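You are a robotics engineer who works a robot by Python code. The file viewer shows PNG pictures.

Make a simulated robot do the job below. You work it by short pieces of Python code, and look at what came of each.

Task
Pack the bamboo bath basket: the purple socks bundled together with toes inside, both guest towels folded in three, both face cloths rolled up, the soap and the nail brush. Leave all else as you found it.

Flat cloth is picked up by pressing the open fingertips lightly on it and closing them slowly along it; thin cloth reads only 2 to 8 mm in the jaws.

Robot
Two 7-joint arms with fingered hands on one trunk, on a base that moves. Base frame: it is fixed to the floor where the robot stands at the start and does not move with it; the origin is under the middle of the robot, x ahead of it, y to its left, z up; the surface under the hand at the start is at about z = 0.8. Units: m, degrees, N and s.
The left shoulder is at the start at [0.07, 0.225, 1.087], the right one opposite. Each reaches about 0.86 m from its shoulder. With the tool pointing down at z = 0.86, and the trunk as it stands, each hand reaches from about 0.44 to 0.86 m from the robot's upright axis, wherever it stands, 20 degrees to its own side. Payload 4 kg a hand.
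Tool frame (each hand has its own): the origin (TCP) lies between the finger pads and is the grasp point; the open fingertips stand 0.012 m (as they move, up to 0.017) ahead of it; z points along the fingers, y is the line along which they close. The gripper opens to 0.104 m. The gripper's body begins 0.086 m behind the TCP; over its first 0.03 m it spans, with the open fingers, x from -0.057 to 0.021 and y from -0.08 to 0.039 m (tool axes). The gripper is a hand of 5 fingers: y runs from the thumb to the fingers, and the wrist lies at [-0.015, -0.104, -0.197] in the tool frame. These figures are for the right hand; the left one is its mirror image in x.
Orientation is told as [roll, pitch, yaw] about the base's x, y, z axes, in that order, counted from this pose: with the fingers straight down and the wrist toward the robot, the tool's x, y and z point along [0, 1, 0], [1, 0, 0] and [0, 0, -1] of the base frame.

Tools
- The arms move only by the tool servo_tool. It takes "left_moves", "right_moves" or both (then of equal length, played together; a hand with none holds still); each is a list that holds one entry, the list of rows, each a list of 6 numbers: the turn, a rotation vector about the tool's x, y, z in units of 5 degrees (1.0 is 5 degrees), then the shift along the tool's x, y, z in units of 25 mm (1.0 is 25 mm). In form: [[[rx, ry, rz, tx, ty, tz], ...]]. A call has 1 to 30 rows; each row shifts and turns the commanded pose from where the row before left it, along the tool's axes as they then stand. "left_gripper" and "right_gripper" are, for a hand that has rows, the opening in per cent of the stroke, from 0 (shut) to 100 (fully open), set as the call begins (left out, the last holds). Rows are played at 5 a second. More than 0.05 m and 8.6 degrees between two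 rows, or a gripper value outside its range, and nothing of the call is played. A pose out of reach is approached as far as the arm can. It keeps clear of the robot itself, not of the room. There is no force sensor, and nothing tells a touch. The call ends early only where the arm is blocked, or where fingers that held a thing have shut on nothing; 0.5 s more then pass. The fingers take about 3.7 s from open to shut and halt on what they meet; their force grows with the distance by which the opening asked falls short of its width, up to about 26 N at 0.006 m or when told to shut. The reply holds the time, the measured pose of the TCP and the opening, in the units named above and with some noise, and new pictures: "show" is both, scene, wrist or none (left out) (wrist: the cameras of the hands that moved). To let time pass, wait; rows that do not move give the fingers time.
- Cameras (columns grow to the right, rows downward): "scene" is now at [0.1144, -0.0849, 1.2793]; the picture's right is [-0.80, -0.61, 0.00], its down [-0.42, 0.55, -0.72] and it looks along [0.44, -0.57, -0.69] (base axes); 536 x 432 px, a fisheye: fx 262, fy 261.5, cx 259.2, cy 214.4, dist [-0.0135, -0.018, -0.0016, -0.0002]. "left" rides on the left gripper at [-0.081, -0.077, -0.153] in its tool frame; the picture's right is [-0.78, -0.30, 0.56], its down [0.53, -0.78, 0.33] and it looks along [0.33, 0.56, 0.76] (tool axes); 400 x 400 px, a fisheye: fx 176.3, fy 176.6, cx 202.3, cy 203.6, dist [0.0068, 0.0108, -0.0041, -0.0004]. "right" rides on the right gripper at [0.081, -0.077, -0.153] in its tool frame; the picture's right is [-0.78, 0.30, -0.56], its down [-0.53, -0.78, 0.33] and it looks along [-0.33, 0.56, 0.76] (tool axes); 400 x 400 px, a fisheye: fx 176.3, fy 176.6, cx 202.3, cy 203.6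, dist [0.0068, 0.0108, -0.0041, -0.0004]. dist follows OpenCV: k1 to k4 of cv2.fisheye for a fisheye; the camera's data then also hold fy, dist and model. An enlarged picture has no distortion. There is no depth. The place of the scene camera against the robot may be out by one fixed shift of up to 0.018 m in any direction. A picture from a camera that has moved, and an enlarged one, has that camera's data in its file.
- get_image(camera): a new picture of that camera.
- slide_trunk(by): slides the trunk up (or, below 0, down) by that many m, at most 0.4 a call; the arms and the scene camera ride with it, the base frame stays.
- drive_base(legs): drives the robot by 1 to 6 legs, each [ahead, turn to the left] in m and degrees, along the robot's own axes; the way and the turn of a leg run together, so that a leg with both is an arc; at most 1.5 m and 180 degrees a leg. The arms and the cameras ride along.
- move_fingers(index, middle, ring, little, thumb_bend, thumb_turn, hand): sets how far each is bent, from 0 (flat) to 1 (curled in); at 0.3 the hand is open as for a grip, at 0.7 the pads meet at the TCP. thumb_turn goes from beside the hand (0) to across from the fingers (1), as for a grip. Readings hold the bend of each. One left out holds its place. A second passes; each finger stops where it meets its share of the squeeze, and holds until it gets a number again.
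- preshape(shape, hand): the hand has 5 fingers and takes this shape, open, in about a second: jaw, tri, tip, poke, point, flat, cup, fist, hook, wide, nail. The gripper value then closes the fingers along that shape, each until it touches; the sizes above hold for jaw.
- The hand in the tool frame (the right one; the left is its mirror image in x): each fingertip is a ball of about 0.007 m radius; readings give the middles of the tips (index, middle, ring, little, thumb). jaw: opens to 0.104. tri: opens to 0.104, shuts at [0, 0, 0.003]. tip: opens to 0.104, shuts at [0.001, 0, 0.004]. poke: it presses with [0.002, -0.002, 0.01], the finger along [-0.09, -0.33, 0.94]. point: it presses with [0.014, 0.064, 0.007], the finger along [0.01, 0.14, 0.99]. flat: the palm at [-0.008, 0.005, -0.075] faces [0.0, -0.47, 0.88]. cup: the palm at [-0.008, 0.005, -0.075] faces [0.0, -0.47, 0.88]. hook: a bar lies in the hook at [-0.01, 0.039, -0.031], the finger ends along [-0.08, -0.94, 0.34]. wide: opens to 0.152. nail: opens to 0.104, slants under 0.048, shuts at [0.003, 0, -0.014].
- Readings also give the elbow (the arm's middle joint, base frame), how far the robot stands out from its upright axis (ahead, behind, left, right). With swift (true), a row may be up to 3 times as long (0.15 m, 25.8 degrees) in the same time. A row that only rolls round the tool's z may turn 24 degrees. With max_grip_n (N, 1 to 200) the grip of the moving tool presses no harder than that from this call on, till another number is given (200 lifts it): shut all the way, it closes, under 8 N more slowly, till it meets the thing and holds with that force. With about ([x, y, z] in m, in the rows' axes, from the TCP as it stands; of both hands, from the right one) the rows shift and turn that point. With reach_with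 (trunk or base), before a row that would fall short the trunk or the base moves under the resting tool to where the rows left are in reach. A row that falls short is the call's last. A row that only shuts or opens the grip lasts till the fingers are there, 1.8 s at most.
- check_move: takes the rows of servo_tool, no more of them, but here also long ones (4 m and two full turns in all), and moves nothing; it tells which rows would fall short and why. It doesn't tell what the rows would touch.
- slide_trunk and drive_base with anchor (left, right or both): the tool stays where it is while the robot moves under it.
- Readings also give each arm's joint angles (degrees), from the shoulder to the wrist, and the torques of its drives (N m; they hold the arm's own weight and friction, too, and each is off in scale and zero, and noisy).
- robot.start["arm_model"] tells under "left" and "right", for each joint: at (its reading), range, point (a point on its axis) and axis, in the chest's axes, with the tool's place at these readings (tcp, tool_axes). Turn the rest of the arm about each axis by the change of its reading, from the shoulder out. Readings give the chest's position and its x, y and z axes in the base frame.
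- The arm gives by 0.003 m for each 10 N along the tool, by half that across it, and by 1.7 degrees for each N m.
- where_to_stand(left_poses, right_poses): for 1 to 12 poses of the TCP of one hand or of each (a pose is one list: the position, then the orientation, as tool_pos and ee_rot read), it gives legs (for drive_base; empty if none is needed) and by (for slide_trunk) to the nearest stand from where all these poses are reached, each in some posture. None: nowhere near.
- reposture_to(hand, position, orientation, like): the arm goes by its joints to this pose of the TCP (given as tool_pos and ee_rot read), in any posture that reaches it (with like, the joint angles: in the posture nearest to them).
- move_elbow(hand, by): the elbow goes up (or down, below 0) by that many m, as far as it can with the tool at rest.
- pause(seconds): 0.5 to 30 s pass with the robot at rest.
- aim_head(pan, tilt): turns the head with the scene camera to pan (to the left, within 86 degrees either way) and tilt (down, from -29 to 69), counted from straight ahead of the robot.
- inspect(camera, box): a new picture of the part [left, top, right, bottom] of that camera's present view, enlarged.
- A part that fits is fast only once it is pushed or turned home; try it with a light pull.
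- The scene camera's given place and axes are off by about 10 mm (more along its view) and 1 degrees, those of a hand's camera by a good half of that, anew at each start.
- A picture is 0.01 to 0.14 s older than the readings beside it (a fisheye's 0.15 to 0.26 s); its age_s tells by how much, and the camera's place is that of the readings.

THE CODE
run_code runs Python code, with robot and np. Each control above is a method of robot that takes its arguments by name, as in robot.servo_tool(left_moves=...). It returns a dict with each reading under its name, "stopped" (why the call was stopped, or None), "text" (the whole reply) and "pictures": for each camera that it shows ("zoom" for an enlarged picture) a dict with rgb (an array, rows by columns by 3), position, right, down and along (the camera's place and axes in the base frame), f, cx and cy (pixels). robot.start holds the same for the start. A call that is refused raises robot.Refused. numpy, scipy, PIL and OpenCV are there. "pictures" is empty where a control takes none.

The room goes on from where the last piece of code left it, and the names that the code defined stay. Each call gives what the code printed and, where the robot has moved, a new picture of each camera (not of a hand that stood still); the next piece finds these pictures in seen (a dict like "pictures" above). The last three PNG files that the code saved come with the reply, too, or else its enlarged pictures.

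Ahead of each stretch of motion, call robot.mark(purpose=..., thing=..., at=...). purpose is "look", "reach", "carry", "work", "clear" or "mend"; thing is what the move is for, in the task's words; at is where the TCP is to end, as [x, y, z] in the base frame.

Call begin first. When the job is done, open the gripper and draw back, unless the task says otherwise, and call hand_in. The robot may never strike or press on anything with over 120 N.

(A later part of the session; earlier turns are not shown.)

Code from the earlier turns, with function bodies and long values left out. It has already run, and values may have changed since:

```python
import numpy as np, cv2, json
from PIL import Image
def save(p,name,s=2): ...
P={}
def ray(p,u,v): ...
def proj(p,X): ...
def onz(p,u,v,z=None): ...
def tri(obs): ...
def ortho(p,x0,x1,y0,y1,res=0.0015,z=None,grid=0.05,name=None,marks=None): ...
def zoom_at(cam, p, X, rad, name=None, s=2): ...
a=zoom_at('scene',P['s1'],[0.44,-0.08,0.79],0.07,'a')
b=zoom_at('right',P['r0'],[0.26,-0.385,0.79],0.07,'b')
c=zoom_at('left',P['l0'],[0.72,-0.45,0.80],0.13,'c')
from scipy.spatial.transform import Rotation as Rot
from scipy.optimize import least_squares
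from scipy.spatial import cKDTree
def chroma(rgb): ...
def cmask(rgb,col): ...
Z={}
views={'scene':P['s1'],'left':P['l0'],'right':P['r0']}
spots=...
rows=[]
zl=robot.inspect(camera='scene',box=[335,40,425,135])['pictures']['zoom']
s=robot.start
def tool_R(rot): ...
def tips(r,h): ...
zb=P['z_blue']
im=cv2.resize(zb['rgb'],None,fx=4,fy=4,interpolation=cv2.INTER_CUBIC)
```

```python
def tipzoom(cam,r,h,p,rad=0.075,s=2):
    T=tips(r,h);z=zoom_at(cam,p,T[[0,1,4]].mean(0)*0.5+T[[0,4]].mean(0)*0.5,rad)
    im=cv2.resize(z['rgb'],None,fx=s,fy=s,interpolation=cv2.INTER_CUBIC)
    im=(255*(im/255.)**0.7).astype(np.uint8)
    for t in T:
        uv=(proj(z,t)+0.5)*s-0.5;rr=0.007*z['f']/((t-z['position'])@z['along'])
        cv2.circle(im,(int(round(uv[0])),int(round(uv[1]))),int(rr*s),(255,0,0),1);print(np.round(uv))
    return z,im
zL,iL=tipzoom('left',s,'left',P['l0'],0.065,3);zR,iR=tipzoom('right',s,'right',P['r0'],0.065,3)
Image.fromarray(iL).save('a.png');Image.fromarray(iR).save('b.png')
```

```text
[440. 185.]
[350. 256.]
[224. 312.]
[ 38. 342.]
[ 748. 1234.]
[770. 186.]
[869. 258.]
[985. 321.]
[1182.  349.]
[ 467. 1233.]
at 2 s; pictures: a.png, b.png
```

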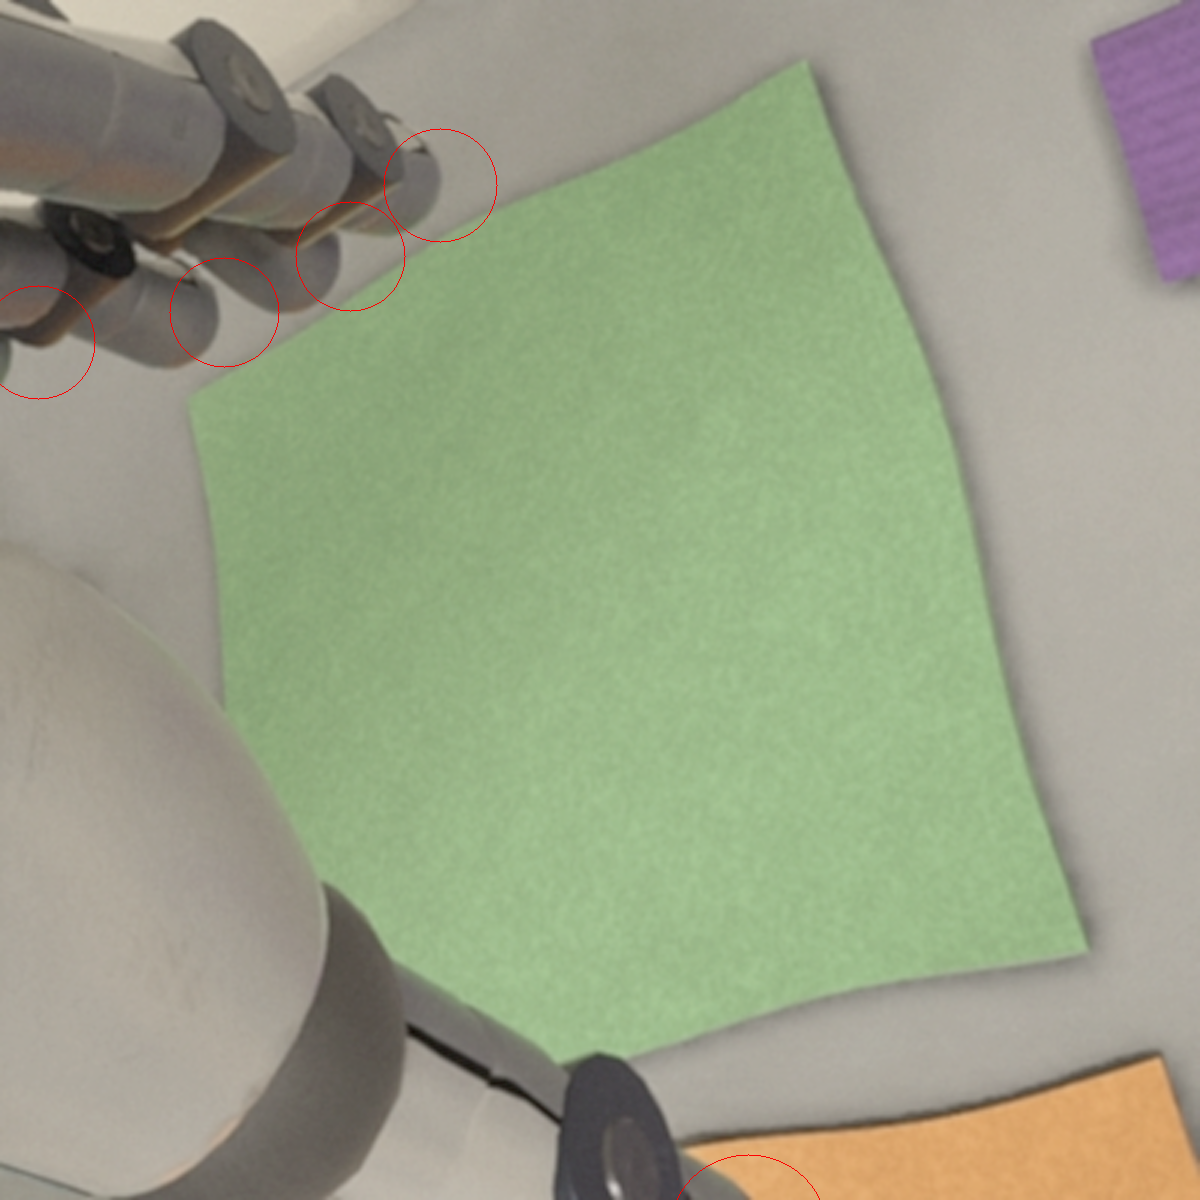

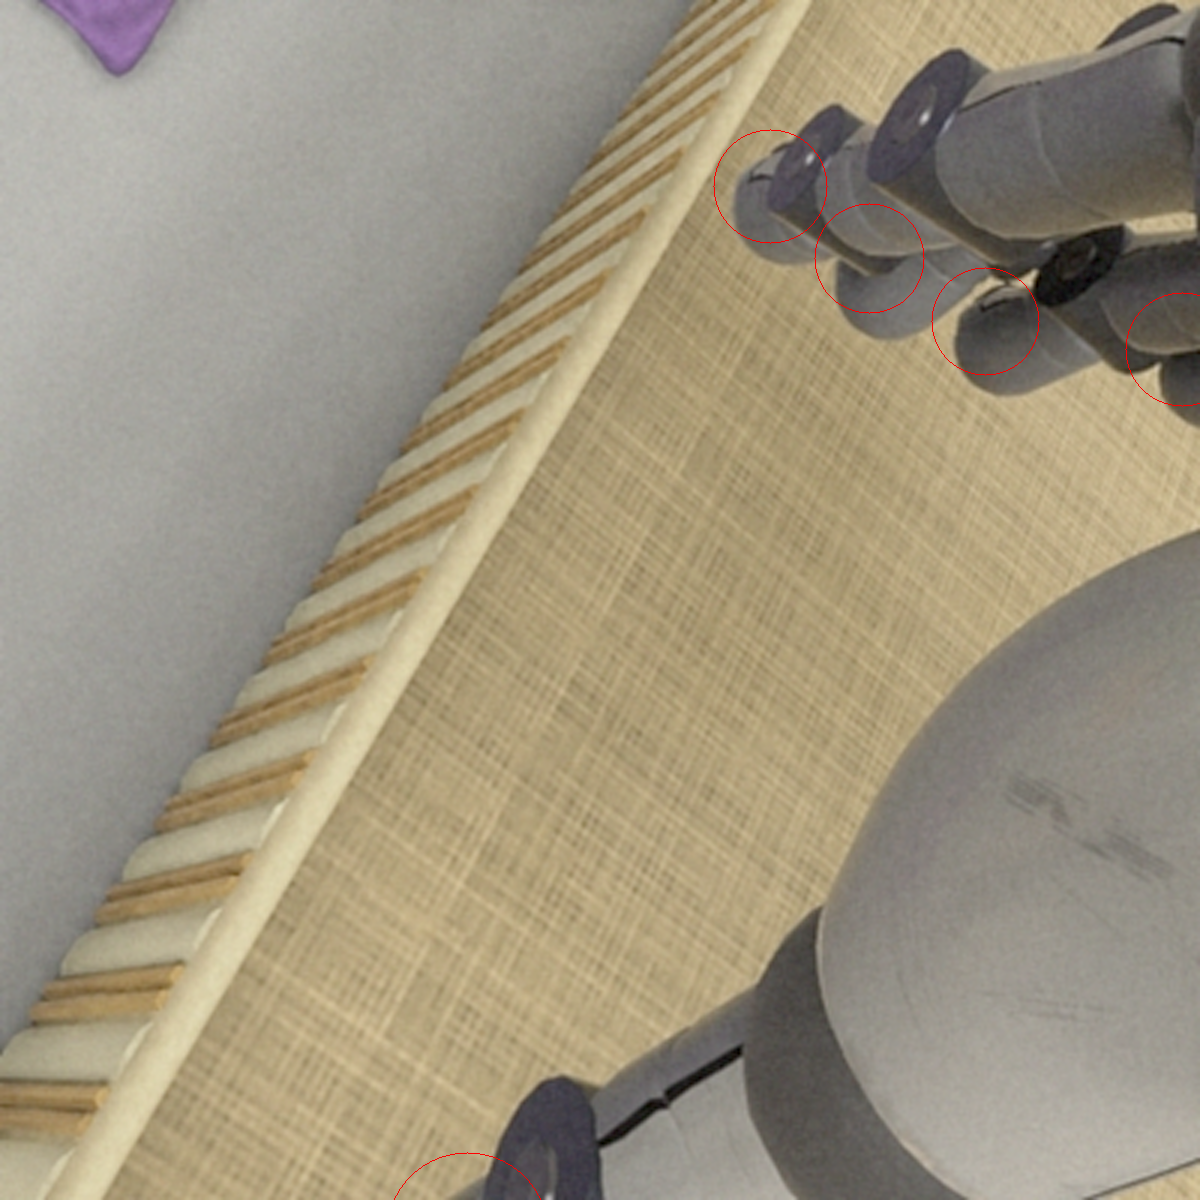

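```python
for k in ('s0','s1','z_blue','z_heaps','z_socks'): P[k]['cam']='scene'
P['l0']['cam']='left';P['r0']['cam']='right'
CAL=np.zeros(22); CAL[21]=0.785
OFF={'scene':0,'left':9,'right':15}
def corr(p,c=None):
    c=CAL if c is None else c
    o=OFF[p['cam']]
    R=np.stack([p['right'],p['down'],p['along']],1)
    U,_,Vt=np.linalg.svd(R);R=U@Vt
    pos=p['position']+R@c[o+3:o+6]
    if p['cam']=='scene':
        hd=np.radians(p.get('heading',0.));ch,sh=np.cos(hd),np.sin(hd)
        pos=pos+np.array([[ch,-sh,0],[sh,ch,0],[0,0,1]])@c[6:9]
    R2=R@Rot.from_rotvec(c[o:o+3]).as_matrix()
    q=dict(p);q.update(position=pos,right=R2[:,0],down=R2[:,1],along=R2[:,2]);return q
def contour_pts(p,cols=('purple','orange','green'),step=4,minlen=120):
    out={}
    H,W=p['rgb'].shape[:2]
    for col in cols:
        cs,_=cv2.findContours(cmask(p['rgb'],col),cv2.RETR_EXTERNAL,cv2.CHAIN_APPROX_NONE)
        pts=[c[:,0,:] for c in cs if len(c)>minlen and cv2.contourArea(c)>1500]
        if pts:
            q=np.vstack(pts).astype(float);q=q[(q[:,0]>3)&(q[:,1]>3)&(q[:,0]<W-4)&(q[:,1]<H-4)]
            out[col]=q[::step]
    return out
CP={k:contour_pts(z,step=(1 if k[0]=='scene' else 6)) for k,z in Z.items()}
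TL=tips(s,'left');TR=tips(s,'right')
fo=[(zl,TL[i],(np.array(uv)+.5)/2-.5,1.5) for i,uv in enumerate([(350,770),(277,767),(216,744),(174,658),(376,980)])]
fo+=[(zb,TR[4],(np.array([210,1705])+.5)/4-.5,1.0)]
fo+=[(zL,TL[i],(np.array(uv)+.5)/3-.5,1.5) for i,uv in enumerate([(386,181),(286,258),(165,314)])]
fo+=[(zR,TR[i],(np.array(uv)+.5)/3-.5,1.5) for i,uv in enumerate([(788,210),(889,285),(1009,341)])]
SIG=np.array([.012]*3+[.006,.006,.010]+[.008]*3+[.007]*3+[.004]*3+[.007]*3+[.004]*3)
def matches(c):
    M=[]
    for (cam,nm),z in Z.items():
        if cam=='scene': continue
        zs=Z['scene',nm]
        for col,q in CP[cam,nm].items():
            if col not in CP['scene',nm]: continue
            qs=CP['scene',nm][col]
            if len(qs)<20 or len(q)<3: continue
            A=onz(corr(z,c),q[:,0],q[:,1],c[21])[:,:2];B=onz(corr(zs,c),qs[:,0],qs[:,1],c[21])[:,:2]
            d,j=cKDTree(B).query(A)
            ja=np.clip(j-8,0,len(B)-1);jb=np.clip(j+8,0,len(B)-1)
            t=B[jb]-B[ja];ln=np.linalg.norm(t,axis=1);n=np.stack([-t[:,1],t[:,0]],1)/np.maximum(ln,1e-9)[:,None]
            ok=(d<THR)&(ln<0.012)&(np.linalg.norm(A-np.array(spots[nm][:2]),axis=1)<0.07)
            if ok.sum(): M.append((z,q[ok],zs,qs[j[ok]],n[ok]))
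    return M
def resid(c,M):
    r=[c[:21]/SIG]
    for p,X,uv,sg in fo: r.append((proj(corr(p,c),X)-uv)/sg)
    for z,q,zs,qs,n in M:
        A=onz(corr(z,c),q[:,0],q[:,1],c[21])[:,:2];B=onz(corr(zs,c),qs[:,0],qs[:,1],c[21])[:,:2]
        r.append(((A-B)*n).sum(1)/0.004)
    return np.concatenate(r)
c=least_squares(resid,CAL,args=([],)).x
for THR in (0.03,0.02,0.012,0.008,0.005,0.004,0.004):
    M=matches(c);sol=least_squares(resid,c,args=(M,),loss='soft_l1',x_scale=0.005);c=sol.x
    r=resid(c,M);print(THR,len(r),np.round(np.std(r[45:])*4,2),round(c[21],4))
print(np.round(c[:21]*1000,1));print(np.round(r[21:45],1))
print('sd',np.round(np.sqrt(np.diag(np.linalg.inv(sol.jac.T@sol.jac)))*1000,1))
CAL=c.copy();ZT=c[21]-0.003
o=[ortho(corr(P[k]),0.15,0.95,-0.7,0.65,res=0.00125,z=c[21]) for k in ('s1','l0','r0','s0')]
Image.fromarray(((o[0].astype(int)+o[1]+o[2]+o[3])//4).astype(np.uint8)).save('a.png')
ortho(corr(P['s1']),0.15,0.95,-0.7,0.7,res=0.00125,z=c[21],name='b')
ortho(corr(P['s0']),0.0,0.95,-1.3,0.,res=0.00125,z=c[21],name='c');
```

```text
0.03 998 4.25 0.8037
0.02 1137 0.92 0.805
0.012 1137 0.9 0.8051
0.008 1137 0.9 0.8051
0.005 1132 0.78 0.8049
0.004 1130 0.75 0.8049
0.004 1132 0.75 0.8049
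[18.5 14.6 13.9  1.7 -0.6  2.6  3.8 -5.7 -0.4  0.5  8.4 14.7  5.   0.6
  4.   3.4 -1.3  0.1 -1.9 -2.3  1.8]
[-0.5 -0.3  0.4  1.1 -0.8 -0.5  0.8  1.1  0.5 -0.2 -0.  -0.  -1.3  0.1
  1.1 -0.5 -0.5 -0.   0.3  0.  -0.1 -0.7 -0.9  0.9]
sd [2.2 3.4 2.1 1.9 3.9 4.3 1.4 1.7 5.5 3.3 4.3 2.4 1.3 0.8 1.3 3.2 3.8 2.1
 1.  0.8 1.8 1.4]
at 2 s; pictures: a.png, b.png, c.png
```

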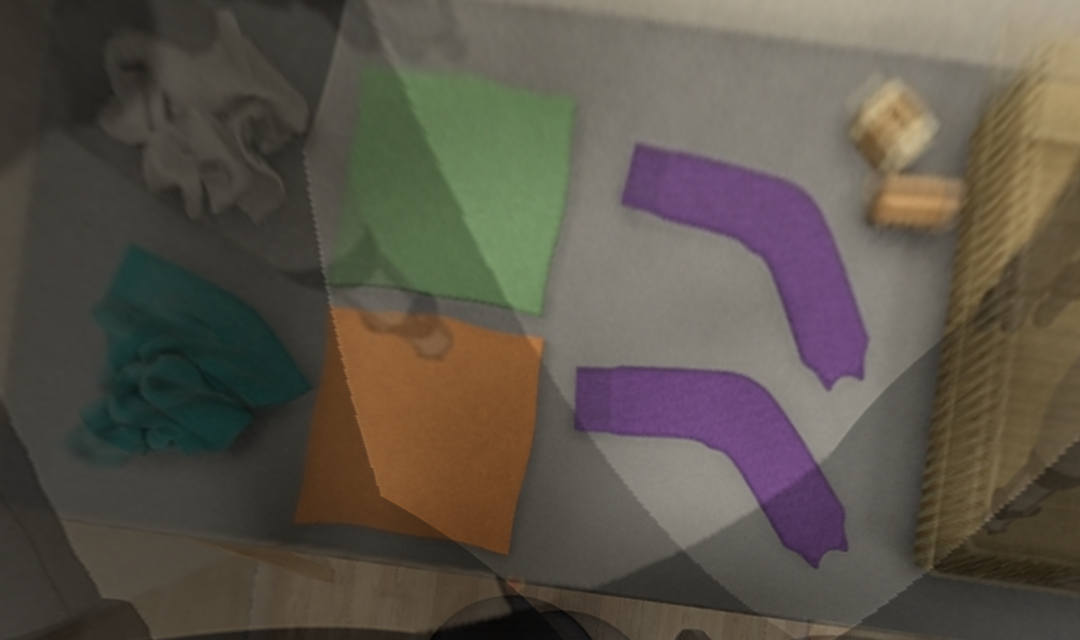

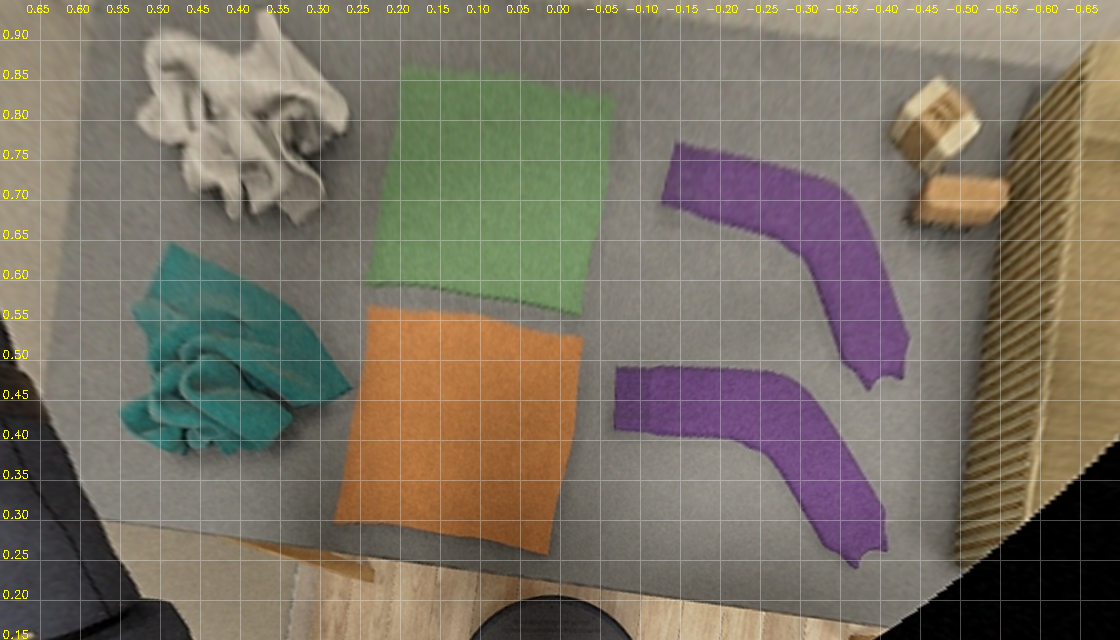

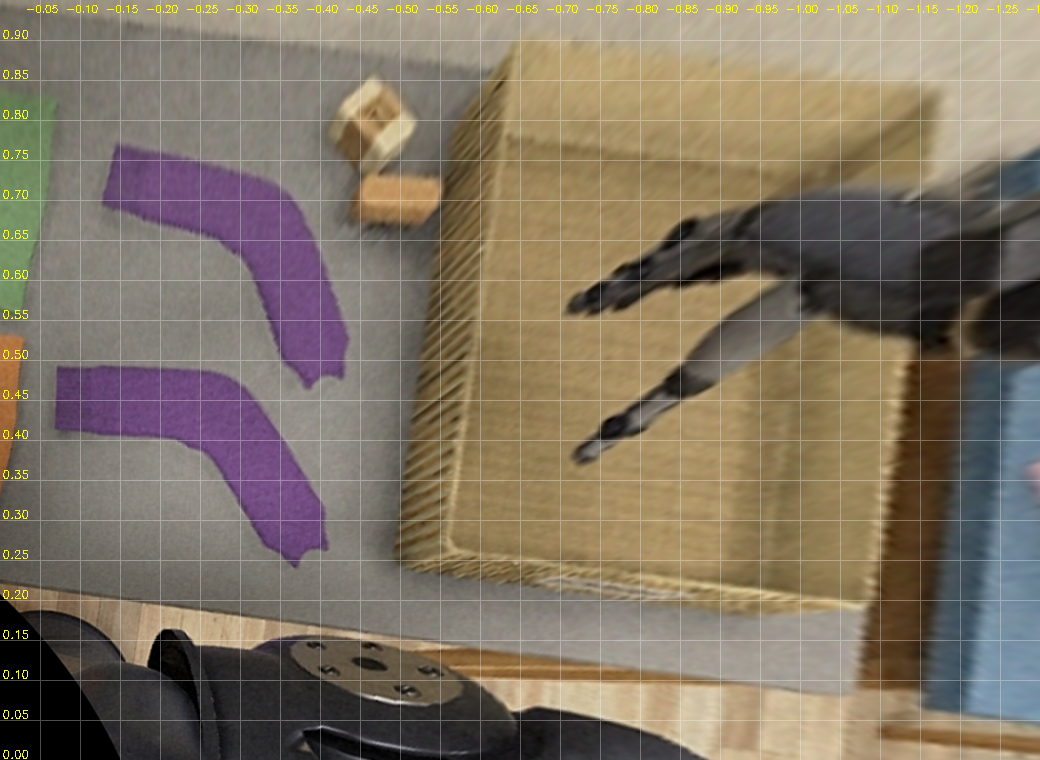

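```python
ZT=0.801
AM=robot.start['arm_model']
R0=np.array([[0,1,0],[1,0,0],[0,0,-1.]]).T
def rodr(a,t):
    K=np.array([[0,-a[2],a[1]],[a[2],0,-a[0]],[-a[1],a[0],0]])
    return np.eye(3)+np.sin(t)*K+(1-np.cos(t))*K@K
_A={h:dict(at=np.radians(AM[h]['at']),rng=np.radians(AM[h]['range']),pt=np.array(AM[h]['point']),ax=np.array(AM[h]['axis'])/np.linalg.norm(AM[h]['axis'],axis=1)[:,None],tcp=np.array(AM[h]['tcp']),R=np.array(AM[h]['tool_axes']).T) for h in ('left','right')}
def fk(h,q,jac=False):
    m=_A[h];R=np.eye(3);t=np.zeros(3);pts=[];axs=[]
    for i in range(7):
        pts.append(R@m['pt'][i]+t);axs.append(R@m['ax'][i])
        Ri=rodr(m['ax'][i],q[i]-m['at'][i]);t=t+R@(m['pt'][i]-Ri@m['pt'][i]);R=R@Ri
    p=R@m['tcp']+t;Rt=R@m['R'];pts=np.array(pts);axs=np.array(axs)
    if jac: return p,Rt,np.vstack([np.cross(axs,p-pts).T,axs.T]),pts
    return p,Rt,pts
for h in ('left','right'):
    p,R,pts=fk(h,_A[h]['at'])
    print(h,np.linalg.norm(pts[3]-pts[1]),np.linalg.norm(pts[5]-pts[3]),np.linalg.norm(pts[5]-pts[1]),R.T@(pts[5]-p))
    for e in (2,30,60,90,120,144):
        q=_A[h]['at'].copy();q[3]=np.radians(e);pp=fk(h,q)[2];print('  elbow',e,round(np.linalg.norm(pp[5]-pp[1]),3),end='')
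    print()
def rot_of(R):
    return Rot.from_matrix(R@R0.T).as_euler('xyz',degrees=True)
def Rz(d): return Rot.from_euler('z',d,degrees=True).as_matrix()
def TR_(yaw,pitch=0,roll=0):
    # yaw about vertical; pitch>0: top of the hand leans toward the fingers' side (rolling forward); roll about closing line
    return Rz(yaw)@Rot.from_euler('y',pitch,degrees=True).as_matrix()@Rot.from_euler('x',roll,degrees=True).as_matrix()@R0
def wristdist(h,p,R,base,dz):
    w=np.array(p)+R@np.array([0.015 if h=='left' else -0.015,-0.104,-0.197])
    sh=np.array([base[0],base[1],1.0865+dz])+Rz(base[2])@np.array([0.07,0.225 if h=='left' else -0.225,0])
    return np.linalg.norm(w-sh)
for base in ([0,0,-25],[-0.05,-0.19,-7.6],[-0.10,-0.18,-7.6]):
  for dz in (0,0.1,0.2):
    print(base,dz,[round(wristdist(h,[x,y,0.81],TR_(yaw,pit),base,dz),2) for h,x,y,yaw,pit in [('left',.45,-.1,0,0),('left',.73,-.16,-15,0),('right',.28,-.37,35,0),('right',.28,-.37,35,-35),('right',.5,-.4,20,0),('right',.68,-.33,45,45),('right',.73,-.15,75,45),('right',.25,-.35,-7,0),('right',.75,-.4,-7,0),('right',.3,-.62,0,0),('right',.65,-.92,-40,0),('right',.78,-.45,0,0)]])
print(robot.where_to_stand(left_poses=[[.45,-.1,.81,0,0,0],[.73,-.16,.81,0,0,-15]],right_poses=[[.28,-.37,.81,0,0,35],[.5,-.4,.81,0,0,20],[.73,-.15,.83,0,45,75]])['text'])
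```

```text
left 0.3305302709283977 0.31068960394580314 0.5256858092054607 [ 0.0150314 -0.1045002 -0.197264 ]
  elbow 2 0.641  elbow 30 0.629  elbow 60 0.574  elbow 90 0.481  elbow 120 0.355  elbow 144 0.237
right 0.3306293544136697 0.31065121921537664 0.3506496969911709 [-0.01505013 -0.10440296 -0.19715527]
  elbow 2 0.641  elbow 30 0.629  elbow 60 0.574  elbow 90 0.481  elbow 120 0.355  elbow 144 0.237
[0, 0, -25] 0 [np.float64(0.33), np.float64(0.56), np.float64(0.32), np.float64(0.35), np.float64(0.5), np.float64(0.77), np.float64(0.81), np.float64(0.23), np.float64(0.7), np.float64(0.47), np.float64(0.87), np.float64(0.75)]
[0, 0, -25] 0.1 [np.float64(0.37), np.float64(0.59), np.float64(0.36), np.float64(0.41), np.float64(0.52), np.float64(0.79), np.float64(0.82), np.float64(0.28), np.float64(0.72), np.float64(0.5), np.float64(0.88), np.float64(0.77)]
[0, 0, -25] 0.2 [np.float64(0.42), np.float64(0.62), np.float64(0.42), np.float64(0.48), np.float64(0.56), np.float64(0.81), np.float64(0.85), np.float64(0.35), np.float64(0.75), np.float64(0.54), np.float64(0.91), np.float64(0.8)]
[-0.05, -0.19, -7.6] 0 [np.float64(0.33), np.float64(0.61), np.float64(0.23), np.float64(0.23), np.float64(0.43), np.float64(0.76), np.float64(0.84), np.float64(0.19), np.float64(0.66), np.float64(0.31), np.float64(0.73), np.float64(0.69)]
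[-0.05, -0.19, -7.6] 0.1 [np.float64(0.36), np.float64(0.63), np.float64(0.28), np.float64(0.32), np.float64(0.46), np.float64(0.78), np.float64(0.86), np.float64(0.25), np.float64(0.68), np.float64(0.35), np.float64(0.74), np.float64(0.71)]
[-0.05, -0.19, -7.6] 0.2 [np.float64(0.42), np.float64(0.66), np.float64(0.35), np.float64(0.41), np.float64(0.5), np.float64(0.8), np.float64(0.88), np.float64(0.33), np.float64(0.71), np.float64(0.41), np.float64(0.77), np.float64(0.74)]
[-0.1, -0.18, -7.6] 0 [np.float64(0.38), np.float64(0.66), np.float64(0.28), np.float64(0.27), np.float64(0.48), np.float64(0.81), np.float64(0.88), np.float64(0.23), np.float64(0.71), np.float64(0.35), np.float64(0.77), np.float64(0.74)]
[-0.1, -0.18, -7.6] 0.1 [np.float64(0.41), np.float64(0.68), np.float64(0.32), np.float64(0.34), np.float64(0.5), np.float64(0.82), np.float64(0.9), np.float64(0.28), np.float64(0.73), np.float64(0.38), np.float64(0.79), np.float64(0.76)]
[-0.1, -0.18, -7.6] 0.2 [np.float64(0.46), np.float64(0.71), np.float64(0.39), np.float64(0.43), np.float64(0.55), np.float64(0.85), np.float64(0.92), np.float64(0.35), np.float64(0.76), np.float64(0.44), np.float64(0.82), np.float64(0.79)]
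legs: [[0.0, -18.4], [0.2372, 0.0], [0.0, 18.4]]
by: 0.2
at 2 s; pictures: scene
```

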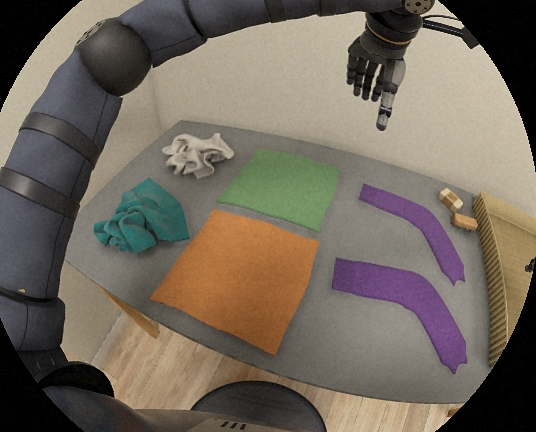

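```python
from scipy.spatial.transform import Slerp
np.set_printoptions(precision=4,suppress=True,linewidth=200)
ST={'r':r}
ST['r']=robot.start
CMD={h:(np.array(robot.start[h+'_tool_pos']),tool_R(robot.start[h+'_ee_rot'])) for h in ('left','right')}
def meas(h):
    r=ST['r'];return np.array(r[h+'_tool_pos']),tool_R(r[h+'_ee_rot'])
def sync(*hs):
    for h in (hs or ('left','right')): CMD[h]=meas(h)
def upd(r):
    ST['r']=r
    if r.get('stopped'): print('STOPPED:',r['stopped'])
    return r
def status(*hs):
    r=ST['r']
    for h in (hs or ('left','right')):
        p,R=meas(h)
        print(h,p,'rot',r[h+'_ee_rot'],'err mm',np.round((p-CMD[h][0])*1000,1),'deg',round(np.degrees(Rot.from_matrix(R@CMD[h][1].T).magnitude()),1),'w',r[h+'_grip_width'],'q',r[h+'_joint angles'],'elb',r[h+'_elbow'])
    print('t',r['clock'],'base',r['robot x, y, heading'],'chest z',r['chest position'][2])
def dense(start,wps,v=0.03,w=7.5):
    # wps: list of (pos,R[,n rows]); returns list of poses
    out=[];p0,R0_=start
    for wp in wps:
        p1=np.array(wp[0],float);R1=R0_ if wp[1] is None else wp[1]
        rv=Rot.from_matrix(R0_.T@R1).as_rotvec()
        n=wp[2] if len(wp)>2 else max(1,int(np.ceil(max(np.linalg.norm(p1-p0)/v,np.degrees(np.linalg.norm(rv))/w)-1e-6)))
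        for i in range(1,n+1): out.append((p0+(p1-p0)*i/n,R0_@Rot.from_rotvec(rv*i/n).as_matrix()))
        p0,R0_=p1,R1
    return out
def nrows(start,wp,v,w):
    R1=start[1] if wp[1] is None else wp[1]
    return max(1,int(np.ceil(max(np.linalg.norm(np.array(wp[0])-start[0])/v,np.degrees(Rot.from_matrix(start[1].T@R1).magnitude())/w)-1e-6)))
def dense2(L,Rr,v=0.03,w=7.5,sl=None,sr=None):
    sl=sl or CMD['left'];sr=sr or CMD['right'];A=[];B=[]
    for a,b in zip(L,Rr):
        n=a[2] if len(a)>2 else max(nrows(sl,a,v,w),nrows(sr,b,v,w))
        A+=dense(sl,[(a[0],a[1],n)]);B+=dense(sr,[(b[0],b[1],n)]);sl=A[-1];sr=B[-1]
    return A,B
def torows(start,poses):
    rows=[];p0,R0_=start
    for p,R in poses:
        rows.append([float(x) for x in np.r_[np.degrees(Rot.from_matrix(R0_.T@R).as_rotvec())/5,R0_.T@(p-p0)/0.025]]);p0,R0_=p,R
    return rows
def play(left=None,right=None,gl=None,gr=None,**kw):
    # left/right: dense pose lists
    n=max(len(left or []),len(right or []))
    D={h:(list(x)+[x[-1]]*(n-len(x))) for h,x in (('left',left),('right',right)) if x}
    G={'left':gl,'right':gr};k=int(np.ceil(n/30));cuts=np.linspace(0,n,k+1).round().astype(int)
    for a,b in zip(cuts[:-1],cuts[1:]):
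        args=dict(kw)
        for h,x in D.items():
            args[h+'_moves']=[torows(CMD[h],x[a:b])]
            if G[h] is not None and a==0: args[h+'_gripper']=float(np.clip(G[h]/0.104*100,0,100))
        r=upd(robot.servo_tool(**args))
        for h,x in D.items(): CMD[h]=x[b-1]
        extra=[l for l in r['text'].split('\n') if l.split(':')[0] not in r]
        if extra: print('  >>',extra)
        if r.get('stopped'):
            sync(*D.keys());raise RuntimeError('stopped: '+str(r['stopped']))
    return r
def go(h,wps,g=None,v=0.03,w=7.5,**kw):
    d=dense(CMD[h],wps,v,w)
    return play(**{h:d,('gl' if h=='left' else 'gr'):g},**kw)
def go2(L,Rr,gl=None,gr=None,v=0.03,w=7.5,**kw):
    A,B=dense2(L,Rr,v,w);return play(A,B,gl,gr,**kw)
def check(left=None,right=None):
    args={}
    for h,x in (('left',left),('right',right)):
        if x:
            d=dense(CMD[h],[(a[0],a[1],1) for a in x]);args[h+'_moves']=[torows(CMD[h],d)]
    print(robot.check_move(**args)['text'])
def ik_path(h,poses,base=None,zc=None,q0=None):
    r=ST['r'];base=r['robot x, y, heading'] if base is None else base;zc=r['chest position'][2] if zc is None else zc
    q=np.radians(r[h+'_joint angles']) if q0 is None else np.radians(q0);lo,hi=_A[h]['rng'].T;Rb=Rz(base[2]);o=np.array([base[0],base[1],zc]);out=[]
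    for p,R in poses:
        pt=Rb.T@(np.array(p)-o);Rt=Rb.T@R
        for it in range(40):
            pc,Rc,J,pts=fk(h,q,True);e=np.r_[pt-pc,0.3*Rot.from_matrix(Rt@Rc.T).as_rotvec()];J=J*np.array([1,1,1,.3,.3,.3])[:,None]
            m=np.radians(20);g=np.clip((lo+m-q)/m,0,1)**2-np.clip((q-hi+m)/m,0,1)**2
            Ji=J.T@np.linalg.inv(J@J.T+1e-4*np.eye(6));dq=Ji@e+(np.eye(7)-Ji@J)@g*0.03*(it<10)
            dq*=min(1,0.2/max(np.abs(dq).max(),1e-9));q=np.clip(q+dq,lo+0.02,hi-0.02)
            if it>10 and np.linalg.norm(e)<2e-4: break
        out.append((np.degrees(q),np.linalg.norm(e),Rb@pts[3]+o))
    return out
def snap(cam='scene'):
    r=robot.get_image(camera=cam);p=r['pictures'][cam];p['cam']=cam;p['heading']=ST['r']['robot x, y, heading'][2];return p
def zoomc(cam,X,rad,name=None,s=2,p=None):
    p=p or snap(cam);z=zoom_at(cam,corr(p),X,rad);z['heading']=p['heading'];z=corr(z)
    if name: save(z,name,s)
    return z
def sim(h,wps,start=None,**kw):
    s0=start or CMD[h];q0=kw.pop('q0',None)
    for wp in wps:
        d=dense(s0,[wp[:2]]);o=ik_path(h,d,q0=q0,**kw);q0=o[-1][0];s0=d[-1]
        print(h,np.round(s0[0],3),np.round(q0),'maxerr',round(max(x[1] for x in o),4),'elb',np.round(o[-1][2],2))
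    return q0
# sock outlines
def outline(p,col,z,x0,x1,y0,y1,res=0.001):
    o=ortho(p,x0,x1,y0,y1,res=res,z=z);cs,_=cv2.findContours(cmask(o,col),cv2.RETR_EXTERNAL,cv2.CHAIN_APPROX_NONE)
    return [np.stack([x1-c[:,0,1]*res,y1-c[:,0,0]*res],1) for c in sorted(cs,key=cv2.contourArea,reverse=True) if cv2.contourArea(c)*res*res>0.001]
oo=outline(corr(P['s1']),'purple',0.805,0.2,0.85,-0.5,0.0);oo.sort(key=lambda c:c[:,0].mean());oA,oB=oo
th=np.radians(14);t=oA.mean(0)-oB.mean(0)@rodr([0,0,1],th)[:2,:2].T
def f(x): return cKDTree(oA).query(oB[::4]@rodr([0,0,1],x[0])[:2,:2].T+x[1:])[0]
x=least_squares(f,np.r_[th,t]).x;print('B->A',np.degrees(x[0]),x[1:],f(x).mean())
BA=lambda p:np.r_[np.array(p[:2])@rodr([0,0,1],x[0])[:2,:2].T+x[1:],p[2]];dBA=np.degrees(x[0]);xBA=x.copy()
gc=np.array([0.728,-0.160,0.818]);gt=np.array([0.505,-0.391,0.818]);print(BA(gc),BA(gt))
base=[0,0,-32]
sim('left',[CMD['left'],(gc+[0,0,.05],TR_(-104,0,-10)),(gc,TR_(-104,0,-10)),(BA(gc),TR_(-104+dBA,0,-10))],base=base)
sim('right',[CMD['right'],(gt,TR_(20)),(BA(gt),TR_(20+dBA)),(BA(gt),TR_(20+dBA,-30)),([.35,-.32,.83],TR_(35,60)),([.43,-.25,.83],TR_(70,-30)),([.45,-.15,.83],TR_(88,60)),([.45,-.15,.83],TR_(88,-30))],base=base)
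print(TR_(-104,0,-10)@[0.015,-0.104,-0.197])
```

```text
B->A 12.123963595221278 [-0.2932 -0.0903] 0.0009128450166011718
[ 0.4522 -0.0938  0.818 ] [ 0.2827 -0.3665  0.818 ]
left [ 0.552 -0.073  1.123] [ 121.   46.  -86.  107. -100.  110.  -95.] maxerr 0.0 elb [0.47 0.23 1.21]
left [ 0.728 -0.16   0.868] [  86.   15.  -51.    5.  -89.   90. -171.] maxerr 0.4413 elb [0.49 0.06 1.06]
left [ 0.728 -0.16   0.818] [  81.   15.  -49.    5.  -89.   86. -171.] maxerr 0.4735 elb [0.49 0.05 1.05]
left [ 0.452 -0.094  0.818] [  51.   60.  -58.  118.  -92.   61. -171.] maxerr 0.4415 elb [0.45 0.31 0.98]
right [ 0.347 -0.503  0.977] [-30. 143.  18. 103. -38.  25. 166.] maxerr 0.0 elb [-0.03 -0.47  1.31]
right [ 0.505 -0.391  0.818] [-65. 146.  48.  82. -56.  23. 166.] maxerr 0.1467 elb [ 0.07 -0.51  1.19]
right [ 0.283 -0.366  0.818] [-51. 137.  24. 123. -65.   9. 160.] maxerr 0.1079 elb [-0.01 -0.52  1.23]
right [ 0.283 -0.366  0.818] [-65. 113.  30. 121.  42.  17.  30.] maxerr 0.0326 elb [-0.11 -0.55  1.13]
right [ 0.35 -0.32  0.83] [-65. 146.  57.  91. -71.  81. 171.] maxerr 0.1919 elb [ 0.07 -0.51  1.2 ]
right [ 0.43 -0.25  0.83] [-65. 146.  41.  88.  28.  47.  54.] maxerr 0.1817 elb [ 0.07 -0.51  1.19]
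right [ 0.45 -0.15  0.83] [-65. 146.  71. 101. -87.  84. 171.] maxerr 0.4228 elb [ 0.07 -0.51  1.2 ]
right [ 0.45 -0.15  0.83] [-65. 146.  50.  85.  17.  52.  59.] maxerr 0.4001 elb [ 0.07 -0.51  1.19]
[0.0727 0.0891 0.1914]
at 2 s; pictures: none, as the robot has not moved
```

```python
def _sub1(w,a,b):
    a=a-w*(w@a);b=b-w*(w@b);return np.arctan2(w@np.cross(a,b),a@b)
def _dec(R,a1,a2,a3):
    # R=exp(a1 t1)exp(a2 t2)exp(a3 t3)
    u=a3;v=R@a3;d=a1@a2
    al=(d*(a2@u)-a1@v)/(d*d-1);be=(d*(a1@v)-a2@u)/(d*d-1);cr=np.cross(a1,a2)
    g2=(1-al*al-be*be-2*al*be*d)/(cr@cr);out=[]
    for sg in (1,-1):
        c=al*a1+be*a2+sg*np.sqrt(max(g2,0))*cr
        t2=_sub1(a2,u,c);t1=_sub1(a1,c,v)
        R3=(rodr(a1,t1)@rodr(a2,t2)).T@R;e=np.cross(a3,[.3,.5,.8]);out.append((t1,t2,_sub1(a3,e,R3@e)))
    return out
_E={}
for h in ('left','right'):
    m=_A[h];es=np.radians(np.linspace(2,144,285));W=np.array([m['pt'][3]+rodr(m['ax'][3],e-m['at'][3])@(m['pt'][5]-m['pt'][3])-m['pt'][1] for e in es])
    dd=np.linalg.norm(W,axis=1);i0=dd.argmax();_E[h]=(es[i0:][::-1],dd[i0:][::-1])
def allik(h,p,R,base=None,zc=None,nsw=36):
    r=ST['r'];base=r['robot x, y, heading'] if base is None else base;zc=r['chest position'][2] if zc is None else zc
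    m=_A[h];Rb=Rz(base[2]);o=np.array([base[0],base[1],zc]);pt=Rb.T@(np.array(p)-o);Rt=Rb.T@R
    Rall=Rt@m['R'].T;w=pt+Rall@(m['pt'][5]-m['tcp'])-m['pt'][1];d=np.linalg.norm(w)
    if d>_E[h][1][-1] or d<_E[h][1][0]: return []
    e=np.interp(d,_E[h][1],_E[h][0]);Re=rodr(m['ax'][3],e-m['at'][3]);w0=m['pt'][3]+Re@(m['pt'][5]-m['pt'][3])-m['pt'][1]
    n=w/d;e0=m['pt'][3]-m['pt'][1];n0=w0/np.linalg.norm(w0);b0=e0-n0*(n0@e0);b0/=np.linalg.norm(b0);F0=np.stack([n0,b0,np.cross(n0,b0)],1)
    dn=np.array([0,0,-1.]);dn=dn-n*(n@dn);dn/=np.linalg.norm(dn);out=[]
    for sw in np.arange(nsw)*360/nsw-180:
        b=rodr(n,np.radians(sw)*(1 if h=='left' else -1))@dn;Rs=np.stack([n,b,np.cross(n,b)],1)@F0.T
        for i,s3 in enumerate(_dec(Rs,*m['ax'][:3])):
            for j,w3 in enumerate(_dec((Rs@Re).T@Rall,*m['ax'][4:])):
                q=np.r_[s3,0,w3]+m['at'];q[3]=e;q=(q+np.pi)%(2*np.pi)-np.pi
                mg=np.degrees(np.minimum(q-m['rng'][:,0],m['rng'][:,1]-q))
                if mg.min()>0: out.append((sw,np.degrees(q),np.delete(mg,3).min(),Rb@(Rs@e0+m['pt'][1])+o))
    return out
def showik(h,p,R,**kw):
    o=allik(h,p,R,nsw=12,**kw);print(h,np.round(p,3),np.round(rot_of(R)))
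    for sw,q,mg,el in o:
        if -1<sw<170: print('    sw',sw,np.round(q),'mg',round(mg),'elb',np.round(el,2))
base=[0,0,-32]
showik('left',gc,TR_(-104,0,-10),base=base);showik('left',BA(gc),TR_(-92,0,-10),base=base);showik('left',[.5,-.1,.82],TR_(-32),base=base)
showik('right',gt,TR_(20),base=base);showik('right',BA(gt),TR_(32,-30),base=base);showik('right',[.35,-.32,.83],TR_(35,60),base=base);showik('right',[.45,-.15,.83],TR_(88,60),base=base);showik('right',[.45,-.15,.83],TR_(88,-30),base=base);showik('right',[.35,-.4,.82],TR_(-32),base=base)
```

```text
left [ 0.728 -0.16   0.818] [ -10.    0. -104.]
left [ 0.452 -0.094  0.818] [-10.   0. -92.]
    sw 30.0 [  22.   28.  -10.  118.   67. -100.  -18.] mg 15 elb [0.37 0.21 0.82]
    sw 30.0 [  22.   28.  -10.  118. -113.  100.  162.] mg 10 elb [0.37 0.21 0.82]
    sw 60.0 [ 34.  51. -34. 118.  81. -75. -10.] mg 40 elb [0.42 0.29 0.92]
    sw 60.0 [ 34.  51. -34. 118. -99.  75. 170.] mg 2 elb [0.42 0.29 0.92]
    sw 90.0 [ 75.  64. -86. 118.  95. -49.  -9.] mg 61 elb [0.46 0.31 1.04]
    sw 90.0 [ 75.  64. -86. 118. -85.  49. 171.] mg 1 elb [0.46 0.31 1.04]
    sw 120.0 [ 119.   53. -142.  118.  120.  -23.  -22.] mg 5 elb [0.48 0.27 1.17]
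    sw 120.0 [ 119.   53. -142.  118.  -60.   23.  158.] mg 5 elb [0.48 0.27 1.17]
    sw 120.0 [-61. 127.  38. 118. 120. -23. -22.] mg 5 elb [0.48 0.27 1.17]
    sw 120.0 [-61. 127.  38. 118. -60.  23. 158.] mg 5 elb [0.48 0.27 1.17]
left [ 0.5  -0.1   0.82] [  0.   0. -32.]
    sw 0.0 [  16.   -2.   -5.  129.   -4. -108.    3.] mg 7 elb [0.27 0.09 0.77]
    sw 30.0 [  22.   24.  -21.  129.   16. -105.   32.] mg 10 elb [0.36 0.19 0.81]
    sw 30.0 [  22.   24.  -21.  129. -164.  105. -148.] mg 0 elb [0.36 0.19 0.81]
    sw 60.0 [ 40.  46. -47. 129.  32. -93.  58.] mg 22 elb [0.44 0.26 0.91]
    sw 60.0 [  40.   46.  -47.  129. -148.   93. -122.] mg 16 elb [0.44 0.26 0.91]
    sw 90.0 [ 79.  56. -92. 129.  42. -77.  80.] mg 38 elb [0.49 0.27 1.05]
    sw 90.0 [  79.   56.  -92.  129. -138.   77. -100.] mg 26 elb [0.49 0.27 1.05]
    sw 120.0 [ 117.   44. -136.  129.   44.  -57.  102.] mg 11 elb [0.49 0.22 1.18]
    sw 120.0 [ 117.   44. -136.  129. -136.   57.  -78.] mg 11 elb [0.49 0.22 1.18]
    sw 120.0 [-63. 136.  44. 129.  44. -57. 102.] mg 3 elb [0.49 0.22 1.18]
    sw 120.0 [ -63.  136.   44.  129. -136.   57.  -78.] mg 3 elb [0.49 0.22 1.18]
right [ 0.505 -0.391  0.818] [ 0.  0. 20.]
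    sw 0.0 [ 44.  -5.  -5.  78.  25. -94. -36.] mg 18 elb [ 0.16 -0.33  0.87]
    sw 0.0 [  44.   -5.   -5.   78. -155.   94.  144.] mg 9 elb [ 0.16 -0.33  0.87]
    sw 30.0 [ 50.  12. -30.  78.  47. -82. -21.] mg 33 elb [ 0.13 -0.41  0.89]
    sw 30.0 [  50.   12.  -30.   78. -133.   82.  159.] mg 13 elb [ 0.13 -0.41  0.89]
    sw 60.0 [ 63.  25. -58.  78.  68. -66. -10.] mg 48 elb [ 0.11 -0.48  0.96]
    sw 60.0 [  63.   25.  -58.   78. -112.   66.  170.] mg 2 elb [ 0.11 -0.48  0.96]
    sw 90.0 [ 83.  30. -91.  78.  88. -47.  -5.] mg 53 elb [ 0.11 -0.51  1.05]
    sw 120.0 [ 102.   24. -124.   78.  116.  -28.  -12.] mg 23 elb [ 0.13 -0.49  1.14]
    sw 120.0 [ 102.   24. -124.   78.  -64.   28.  168.] mg 4 elb [ 0.13 -0.49  1.14]
right [ 0.283 -0.366  0.818] [  0. -30.  32.]
    sw 0.0 [   6.    2.   21.  121.   69. -100.  -53.] mg 15 elb [-0.02 -0.27  0.76]
    sw 0.0 [   6.    2.   21.  121. -111.  100.  127.] mg 15 elb [-0.02 -0.27  0.76]
    sw 30.0 [  0.  27.   6. 121.  82. -74. -46.] mg 41 elb [-0.12 -0.37  0.79]
    sw 30.0 [  0.  27.   6. 121. -98.  74. 134.] mg 38 elb [-0.12 -0.37  0.79]
    sw 60.0 [  2.  52. -11. 121.  95. -47. -45.] mg 68 elb [-0.17 -0.46  0.88]
    sw 60.0 [  2.  52. -11. 121. -85.  47. 135.] mg 37 elb [-0.17 -0.46  0.88]
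    sw 90.0 [ 33.  74. -56. 121. 121. -22. -60.] mg 43 elb [-0.17 -0.53  1.  ]
    sw 90.0 [ 33.  74. -56. 121. -59.  22. 120.] mg 52 elb [-0.17 -0.53  1.  ]
    sw 150.0 [-54. 137.   4. 121.  80.  40.   3.] mg 10 elb [-0.   -0.53  1.21]
right [ 0.35 -0.32  0.83] [-0. 60. 35.]
    sw 90.0 [  84.   10.  -94.   78.   86. -107.    2.] mg 8 elb [ 0.2  -0.43  1.05]
    sw 120.0 [ 102.    5. -120.   78.  109.  -88.   -1.] mg 27 elb [ 0.21 -0.41  1.14]
    sw 150.0 [ 115.   -7. -143.   78.  133.  -71.  -11.] mg 4 elb [ 0.22 -0.34  1.21]
    sw 150.0 [ 115.   -7. -143.   78.  -47.   71.  169.] mg 3 elb [ 0.22 -0.34  1.21]
right [ 0.45 -0.15  0.83] [ 0. 60. 88.]
    sw 90.0 [  84.  -22.  -96.   62.   73. -103.  -36.] mg 1 elb [ 0.27 -0.27  1.05]
    sw 90.0 [  84.  -22.  -96.   62. -107.  103.  144.] mg 1 elb [ 0.27 -0.27  1.05]
right [ 0.45 -0.15  0.83] [  0. -30.  88.]
    sw 0.0 [  40.  -13.  -15.   70.   71. -107.  -73.] mg 8 elb [ 0.17 -0.28  0.85]
    sw 0.0 [  40.  -13.  -15.   70. -109.  107.  107.] mg 8 elb [ 0.17 -0.28  0.85]
    sw 30.0 [ 48.   2. -39.  70.  96. -90. -71.] mg 25 elb [ 0.16 -0.36  0.88]
    sw 30.0 [ 48.   2. -39.  70. -84.  90. 109.] mg 25 elb [ 0.16 -0.36  0.88]
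    sw 60.0 [ 61.  12. -66.  70. 121. -73. -77.] mg 35 elb [ 0.16 -0.42  0.93]
    sw 60.0 [ 61.  12. -66.  70. -59.  73. 103.] mg 35 elb [ 0.16 -0.42  0.93]
    sw 90.0 [ 77.  14. -95.  70. 151. -61. -91.] mg 13 elb [ 0.18 -0.45  1.01]
    sw 90.0 [ 77.  14. -95.  70. -29.  61.  89.] mg 37 elb [ 0.18 -0.45  1.01]
    sw 120.0 [  93.    9. -123.   70.    6.   57.   69.] mg 24 elb [ 0.2  -0.43  1.1 ]
right [ 0.35 -0.4   0.82] [  0.   0. -32.]
    sw 0.0 [  20.   -3.   -9.  122.   -6. -106.    6.] mg 9 elb [ 0.06 -0.28  0.78]
    sw 30.0 [  28.   21.  -26.  122.   15. -103.   34.] mg 12 elb [ 0.02 -0.41  0.82]
    sw 60.0 [ 46.  41. -52. 122.  32. -93.  59.] mg 22 elb [-0.   -0.5   0.92]
    sw 60.0 [  46.   41.  -52.  122. -148.   93. -121.] mg 16 elb [-0.   -0.5   0.92]
    sw 90.0 [ 81.  49. -93. 122.  43. -76.  80.] mg 39 elb [ 0.01 -0.55  1.05]
    sw 90.0 [  81.   49.  -93.  122. -137.   76. -100.] mg 27 elb [ 0.01 -0.55  1.05]
    sw 120.0 [ 113.   39. -132.  122.   48.  -57.  100.] mg 15 elb [ 0.05 -0.53  1.18]
    sw 120.0 [ 113.   39. -132.  122. -132.   57.  -80.] mg 15 elb [ 0.05 -0.53  1.18]
at 2 s; pictures: none, as the robot has not moved
```

```python
def bestq(h,p,R,sw=75,**kw):
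    o=[x for x in allik(h,p,R,nsw=24,**kw) if x[1][5]<0 and x[1][0]>-20 and x[0]>=0]
    o.sort(key=lambda x:abs(x[0]-sw)-0.5*min(x[2],30));return o[0][1]
dirc=np.array([np.cos(np.radians(-104)),np.sin(np.radians(-104)),0]);dirt=np.array([np.cos(np.radians(20)),np.sin(np.radians(20)),0])
gc=np.array([0.7325,-0.1355,0.])+dirc*0.040;gt=np.array([0.478,-0.405,0])+dirt*0.042
Rc=TR_(-104,0,7);Rt=TR_(20,0,0)
ortho(corr(P['s1']),0.4,0.85,-0.55,-0.05,res=0.0006,z=0.805,name='a',marks=[gc,gt,gc+dirc*.032,gc-dirc*.032,gt+dirt*.032,gt-dirt*.032])
robot.mark(purpose='reach',thing='far purple sock',at=[*gc[:2],0.82])
r=upd(robot.drive_base(legs=[[0,-30]]));sync();status()
pl=gc+[-0.03,0,0.94];pr=gt+[0,0,0.94]
ql=bestq('left',pl,Rc);qr=bestq('right',pr,Rt);print(ql,qr)
robot.mark(purpose='reach',thing='toe of the far purple sock',at=[*gt[:2],0.82])
try:
    r=upd(robot.reposture_to(hand='right',position=pr.tolist(),orientation=rot_of(Rt).tolist(),like=qr.tolist()));CMD['right']=(pr,Rt);status('right')
except robot.Refused as e: print('refused',e)
```

```text
left [ 0.4392 -0.3429  1.1227] rot [0.0, -0.1, -30.5] err mm [0. 0. 0.] deg 0.0 w 0.1037 q [116.1, 4.3, -82.1, 77.1, -102.4, 94.4, -108.4] elb [0.432, 0.012, 1.234]
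right [ 0.0429 -0.6088  0.9765] rot [0.0, 0.0, -30.6] err mm [0. 0. 0.] deg 0.0 w 0.1037 q [28.0, 139.5, -49.4, 121.0, -41.2, 26.9, 159.2] elb [-0.256, -0.372, 1.306]
t 4.3 base [0.0003, -0.0031, -30.6] chest z 1.0865
[ 87.1748  34.0865 -72.8005  56.7346 104.9437 -73.9863 -55.572 ] [ 84.742   28.8583 -72.1295  77.5031  84.3859 -66.9579  -3.853 ]
right [ 0.5177 -0.3908  0.9397] rot [-0.1, 0.0, 19.7] err mm [ 0.2 -0.2 -0.3] deg 0.3 w 0.1037 q [86.0, 29.3, -74.1, 77.3, 85.6, -65.9, -3.7] elb [0.128, -0.505, 1.071]
t 8.5 base [0.0004, -0.0031, -30.6] chest z 1.0859
at 9 s; pictures: scene, right, left, a.png
```

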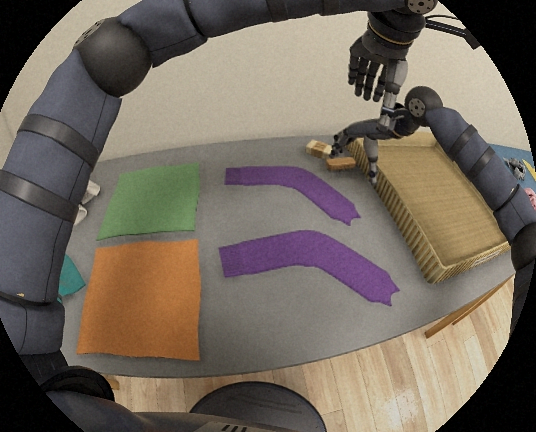

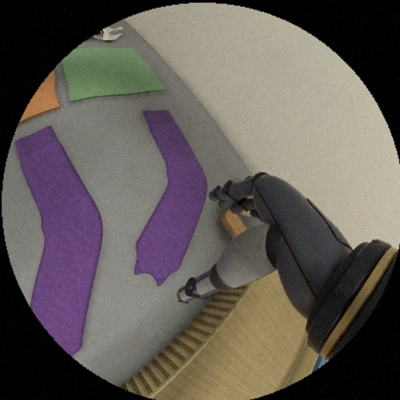

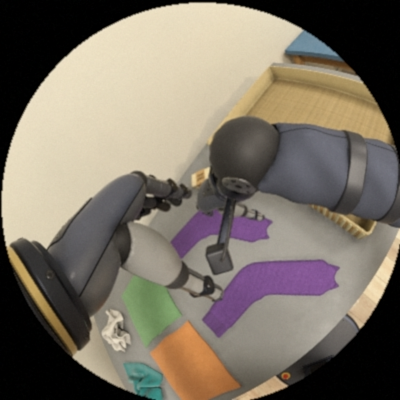

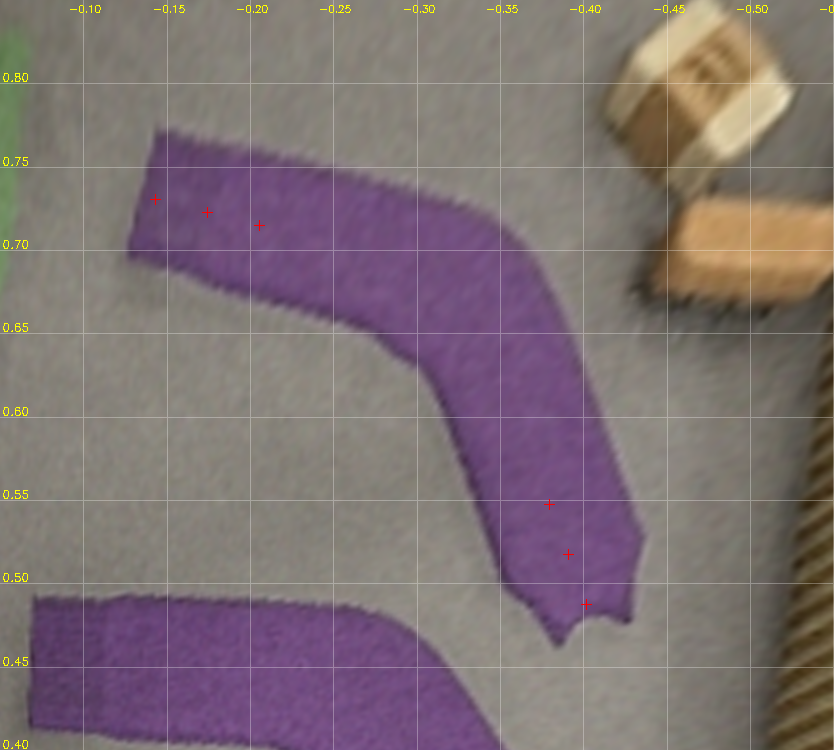

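```python
robot.mark(purpose='reach',thing='cuff of the far purple sock',at=[*gc[:2],0.82])
go('left',[([0.50,-0.20,1.14],None)],v=0.04);status('left')
ql=bestq('left',pl,Rc)
try:
    r=upd(robot.reposture_to(hand='left',position=pl.tolist(),orientation=rot_of(Rc).tolist(),like=ql.tolist()));CMD['left']=(pl,Rc);status()
except robot.Refused as e: print('refused',e)
```

```text
left [ 0.4999 -0.199   1.1401] rot [0.0, -0.1, -30.5] err mm [-0.1  1.   0.1] deg 0.0 w 0.1037 q [116.6, 29.7, -78.6, 97.0, -98.4, 97.2, -114.0] elb [0.476, 0.15, 1.222]
t 10.4 base [0.0003, -0.0031, -30.6] chest z 1.0859
left [ 0.6923 -0.1747  0.9399] rot [7.0, -0.2, -104.1] err mm [-0.5 -0.4 -0.1] deg 0.2 w 0.1037 q [87.6, 33.8, -73.8, 56.4, 105.8, -73.4, -55.8] elb [0.505, 0.158, 1.081]
right [ 0.5179 -0.3909  0.9398] rot [-0.1, -0.1, 20.2] err mm [ 0.4 -0.3 -0.2] deg 0.2 w 0.1037 q [86.0, 29.3, -74.2, 77.1, 86.1, -65.6, -4.5] elb [0.128, -0.505, 1.072]
t 16.5 base [0.0004, -0.0031, -30.6] chest z 1.087
at 16 s; pictures: scene, left
```

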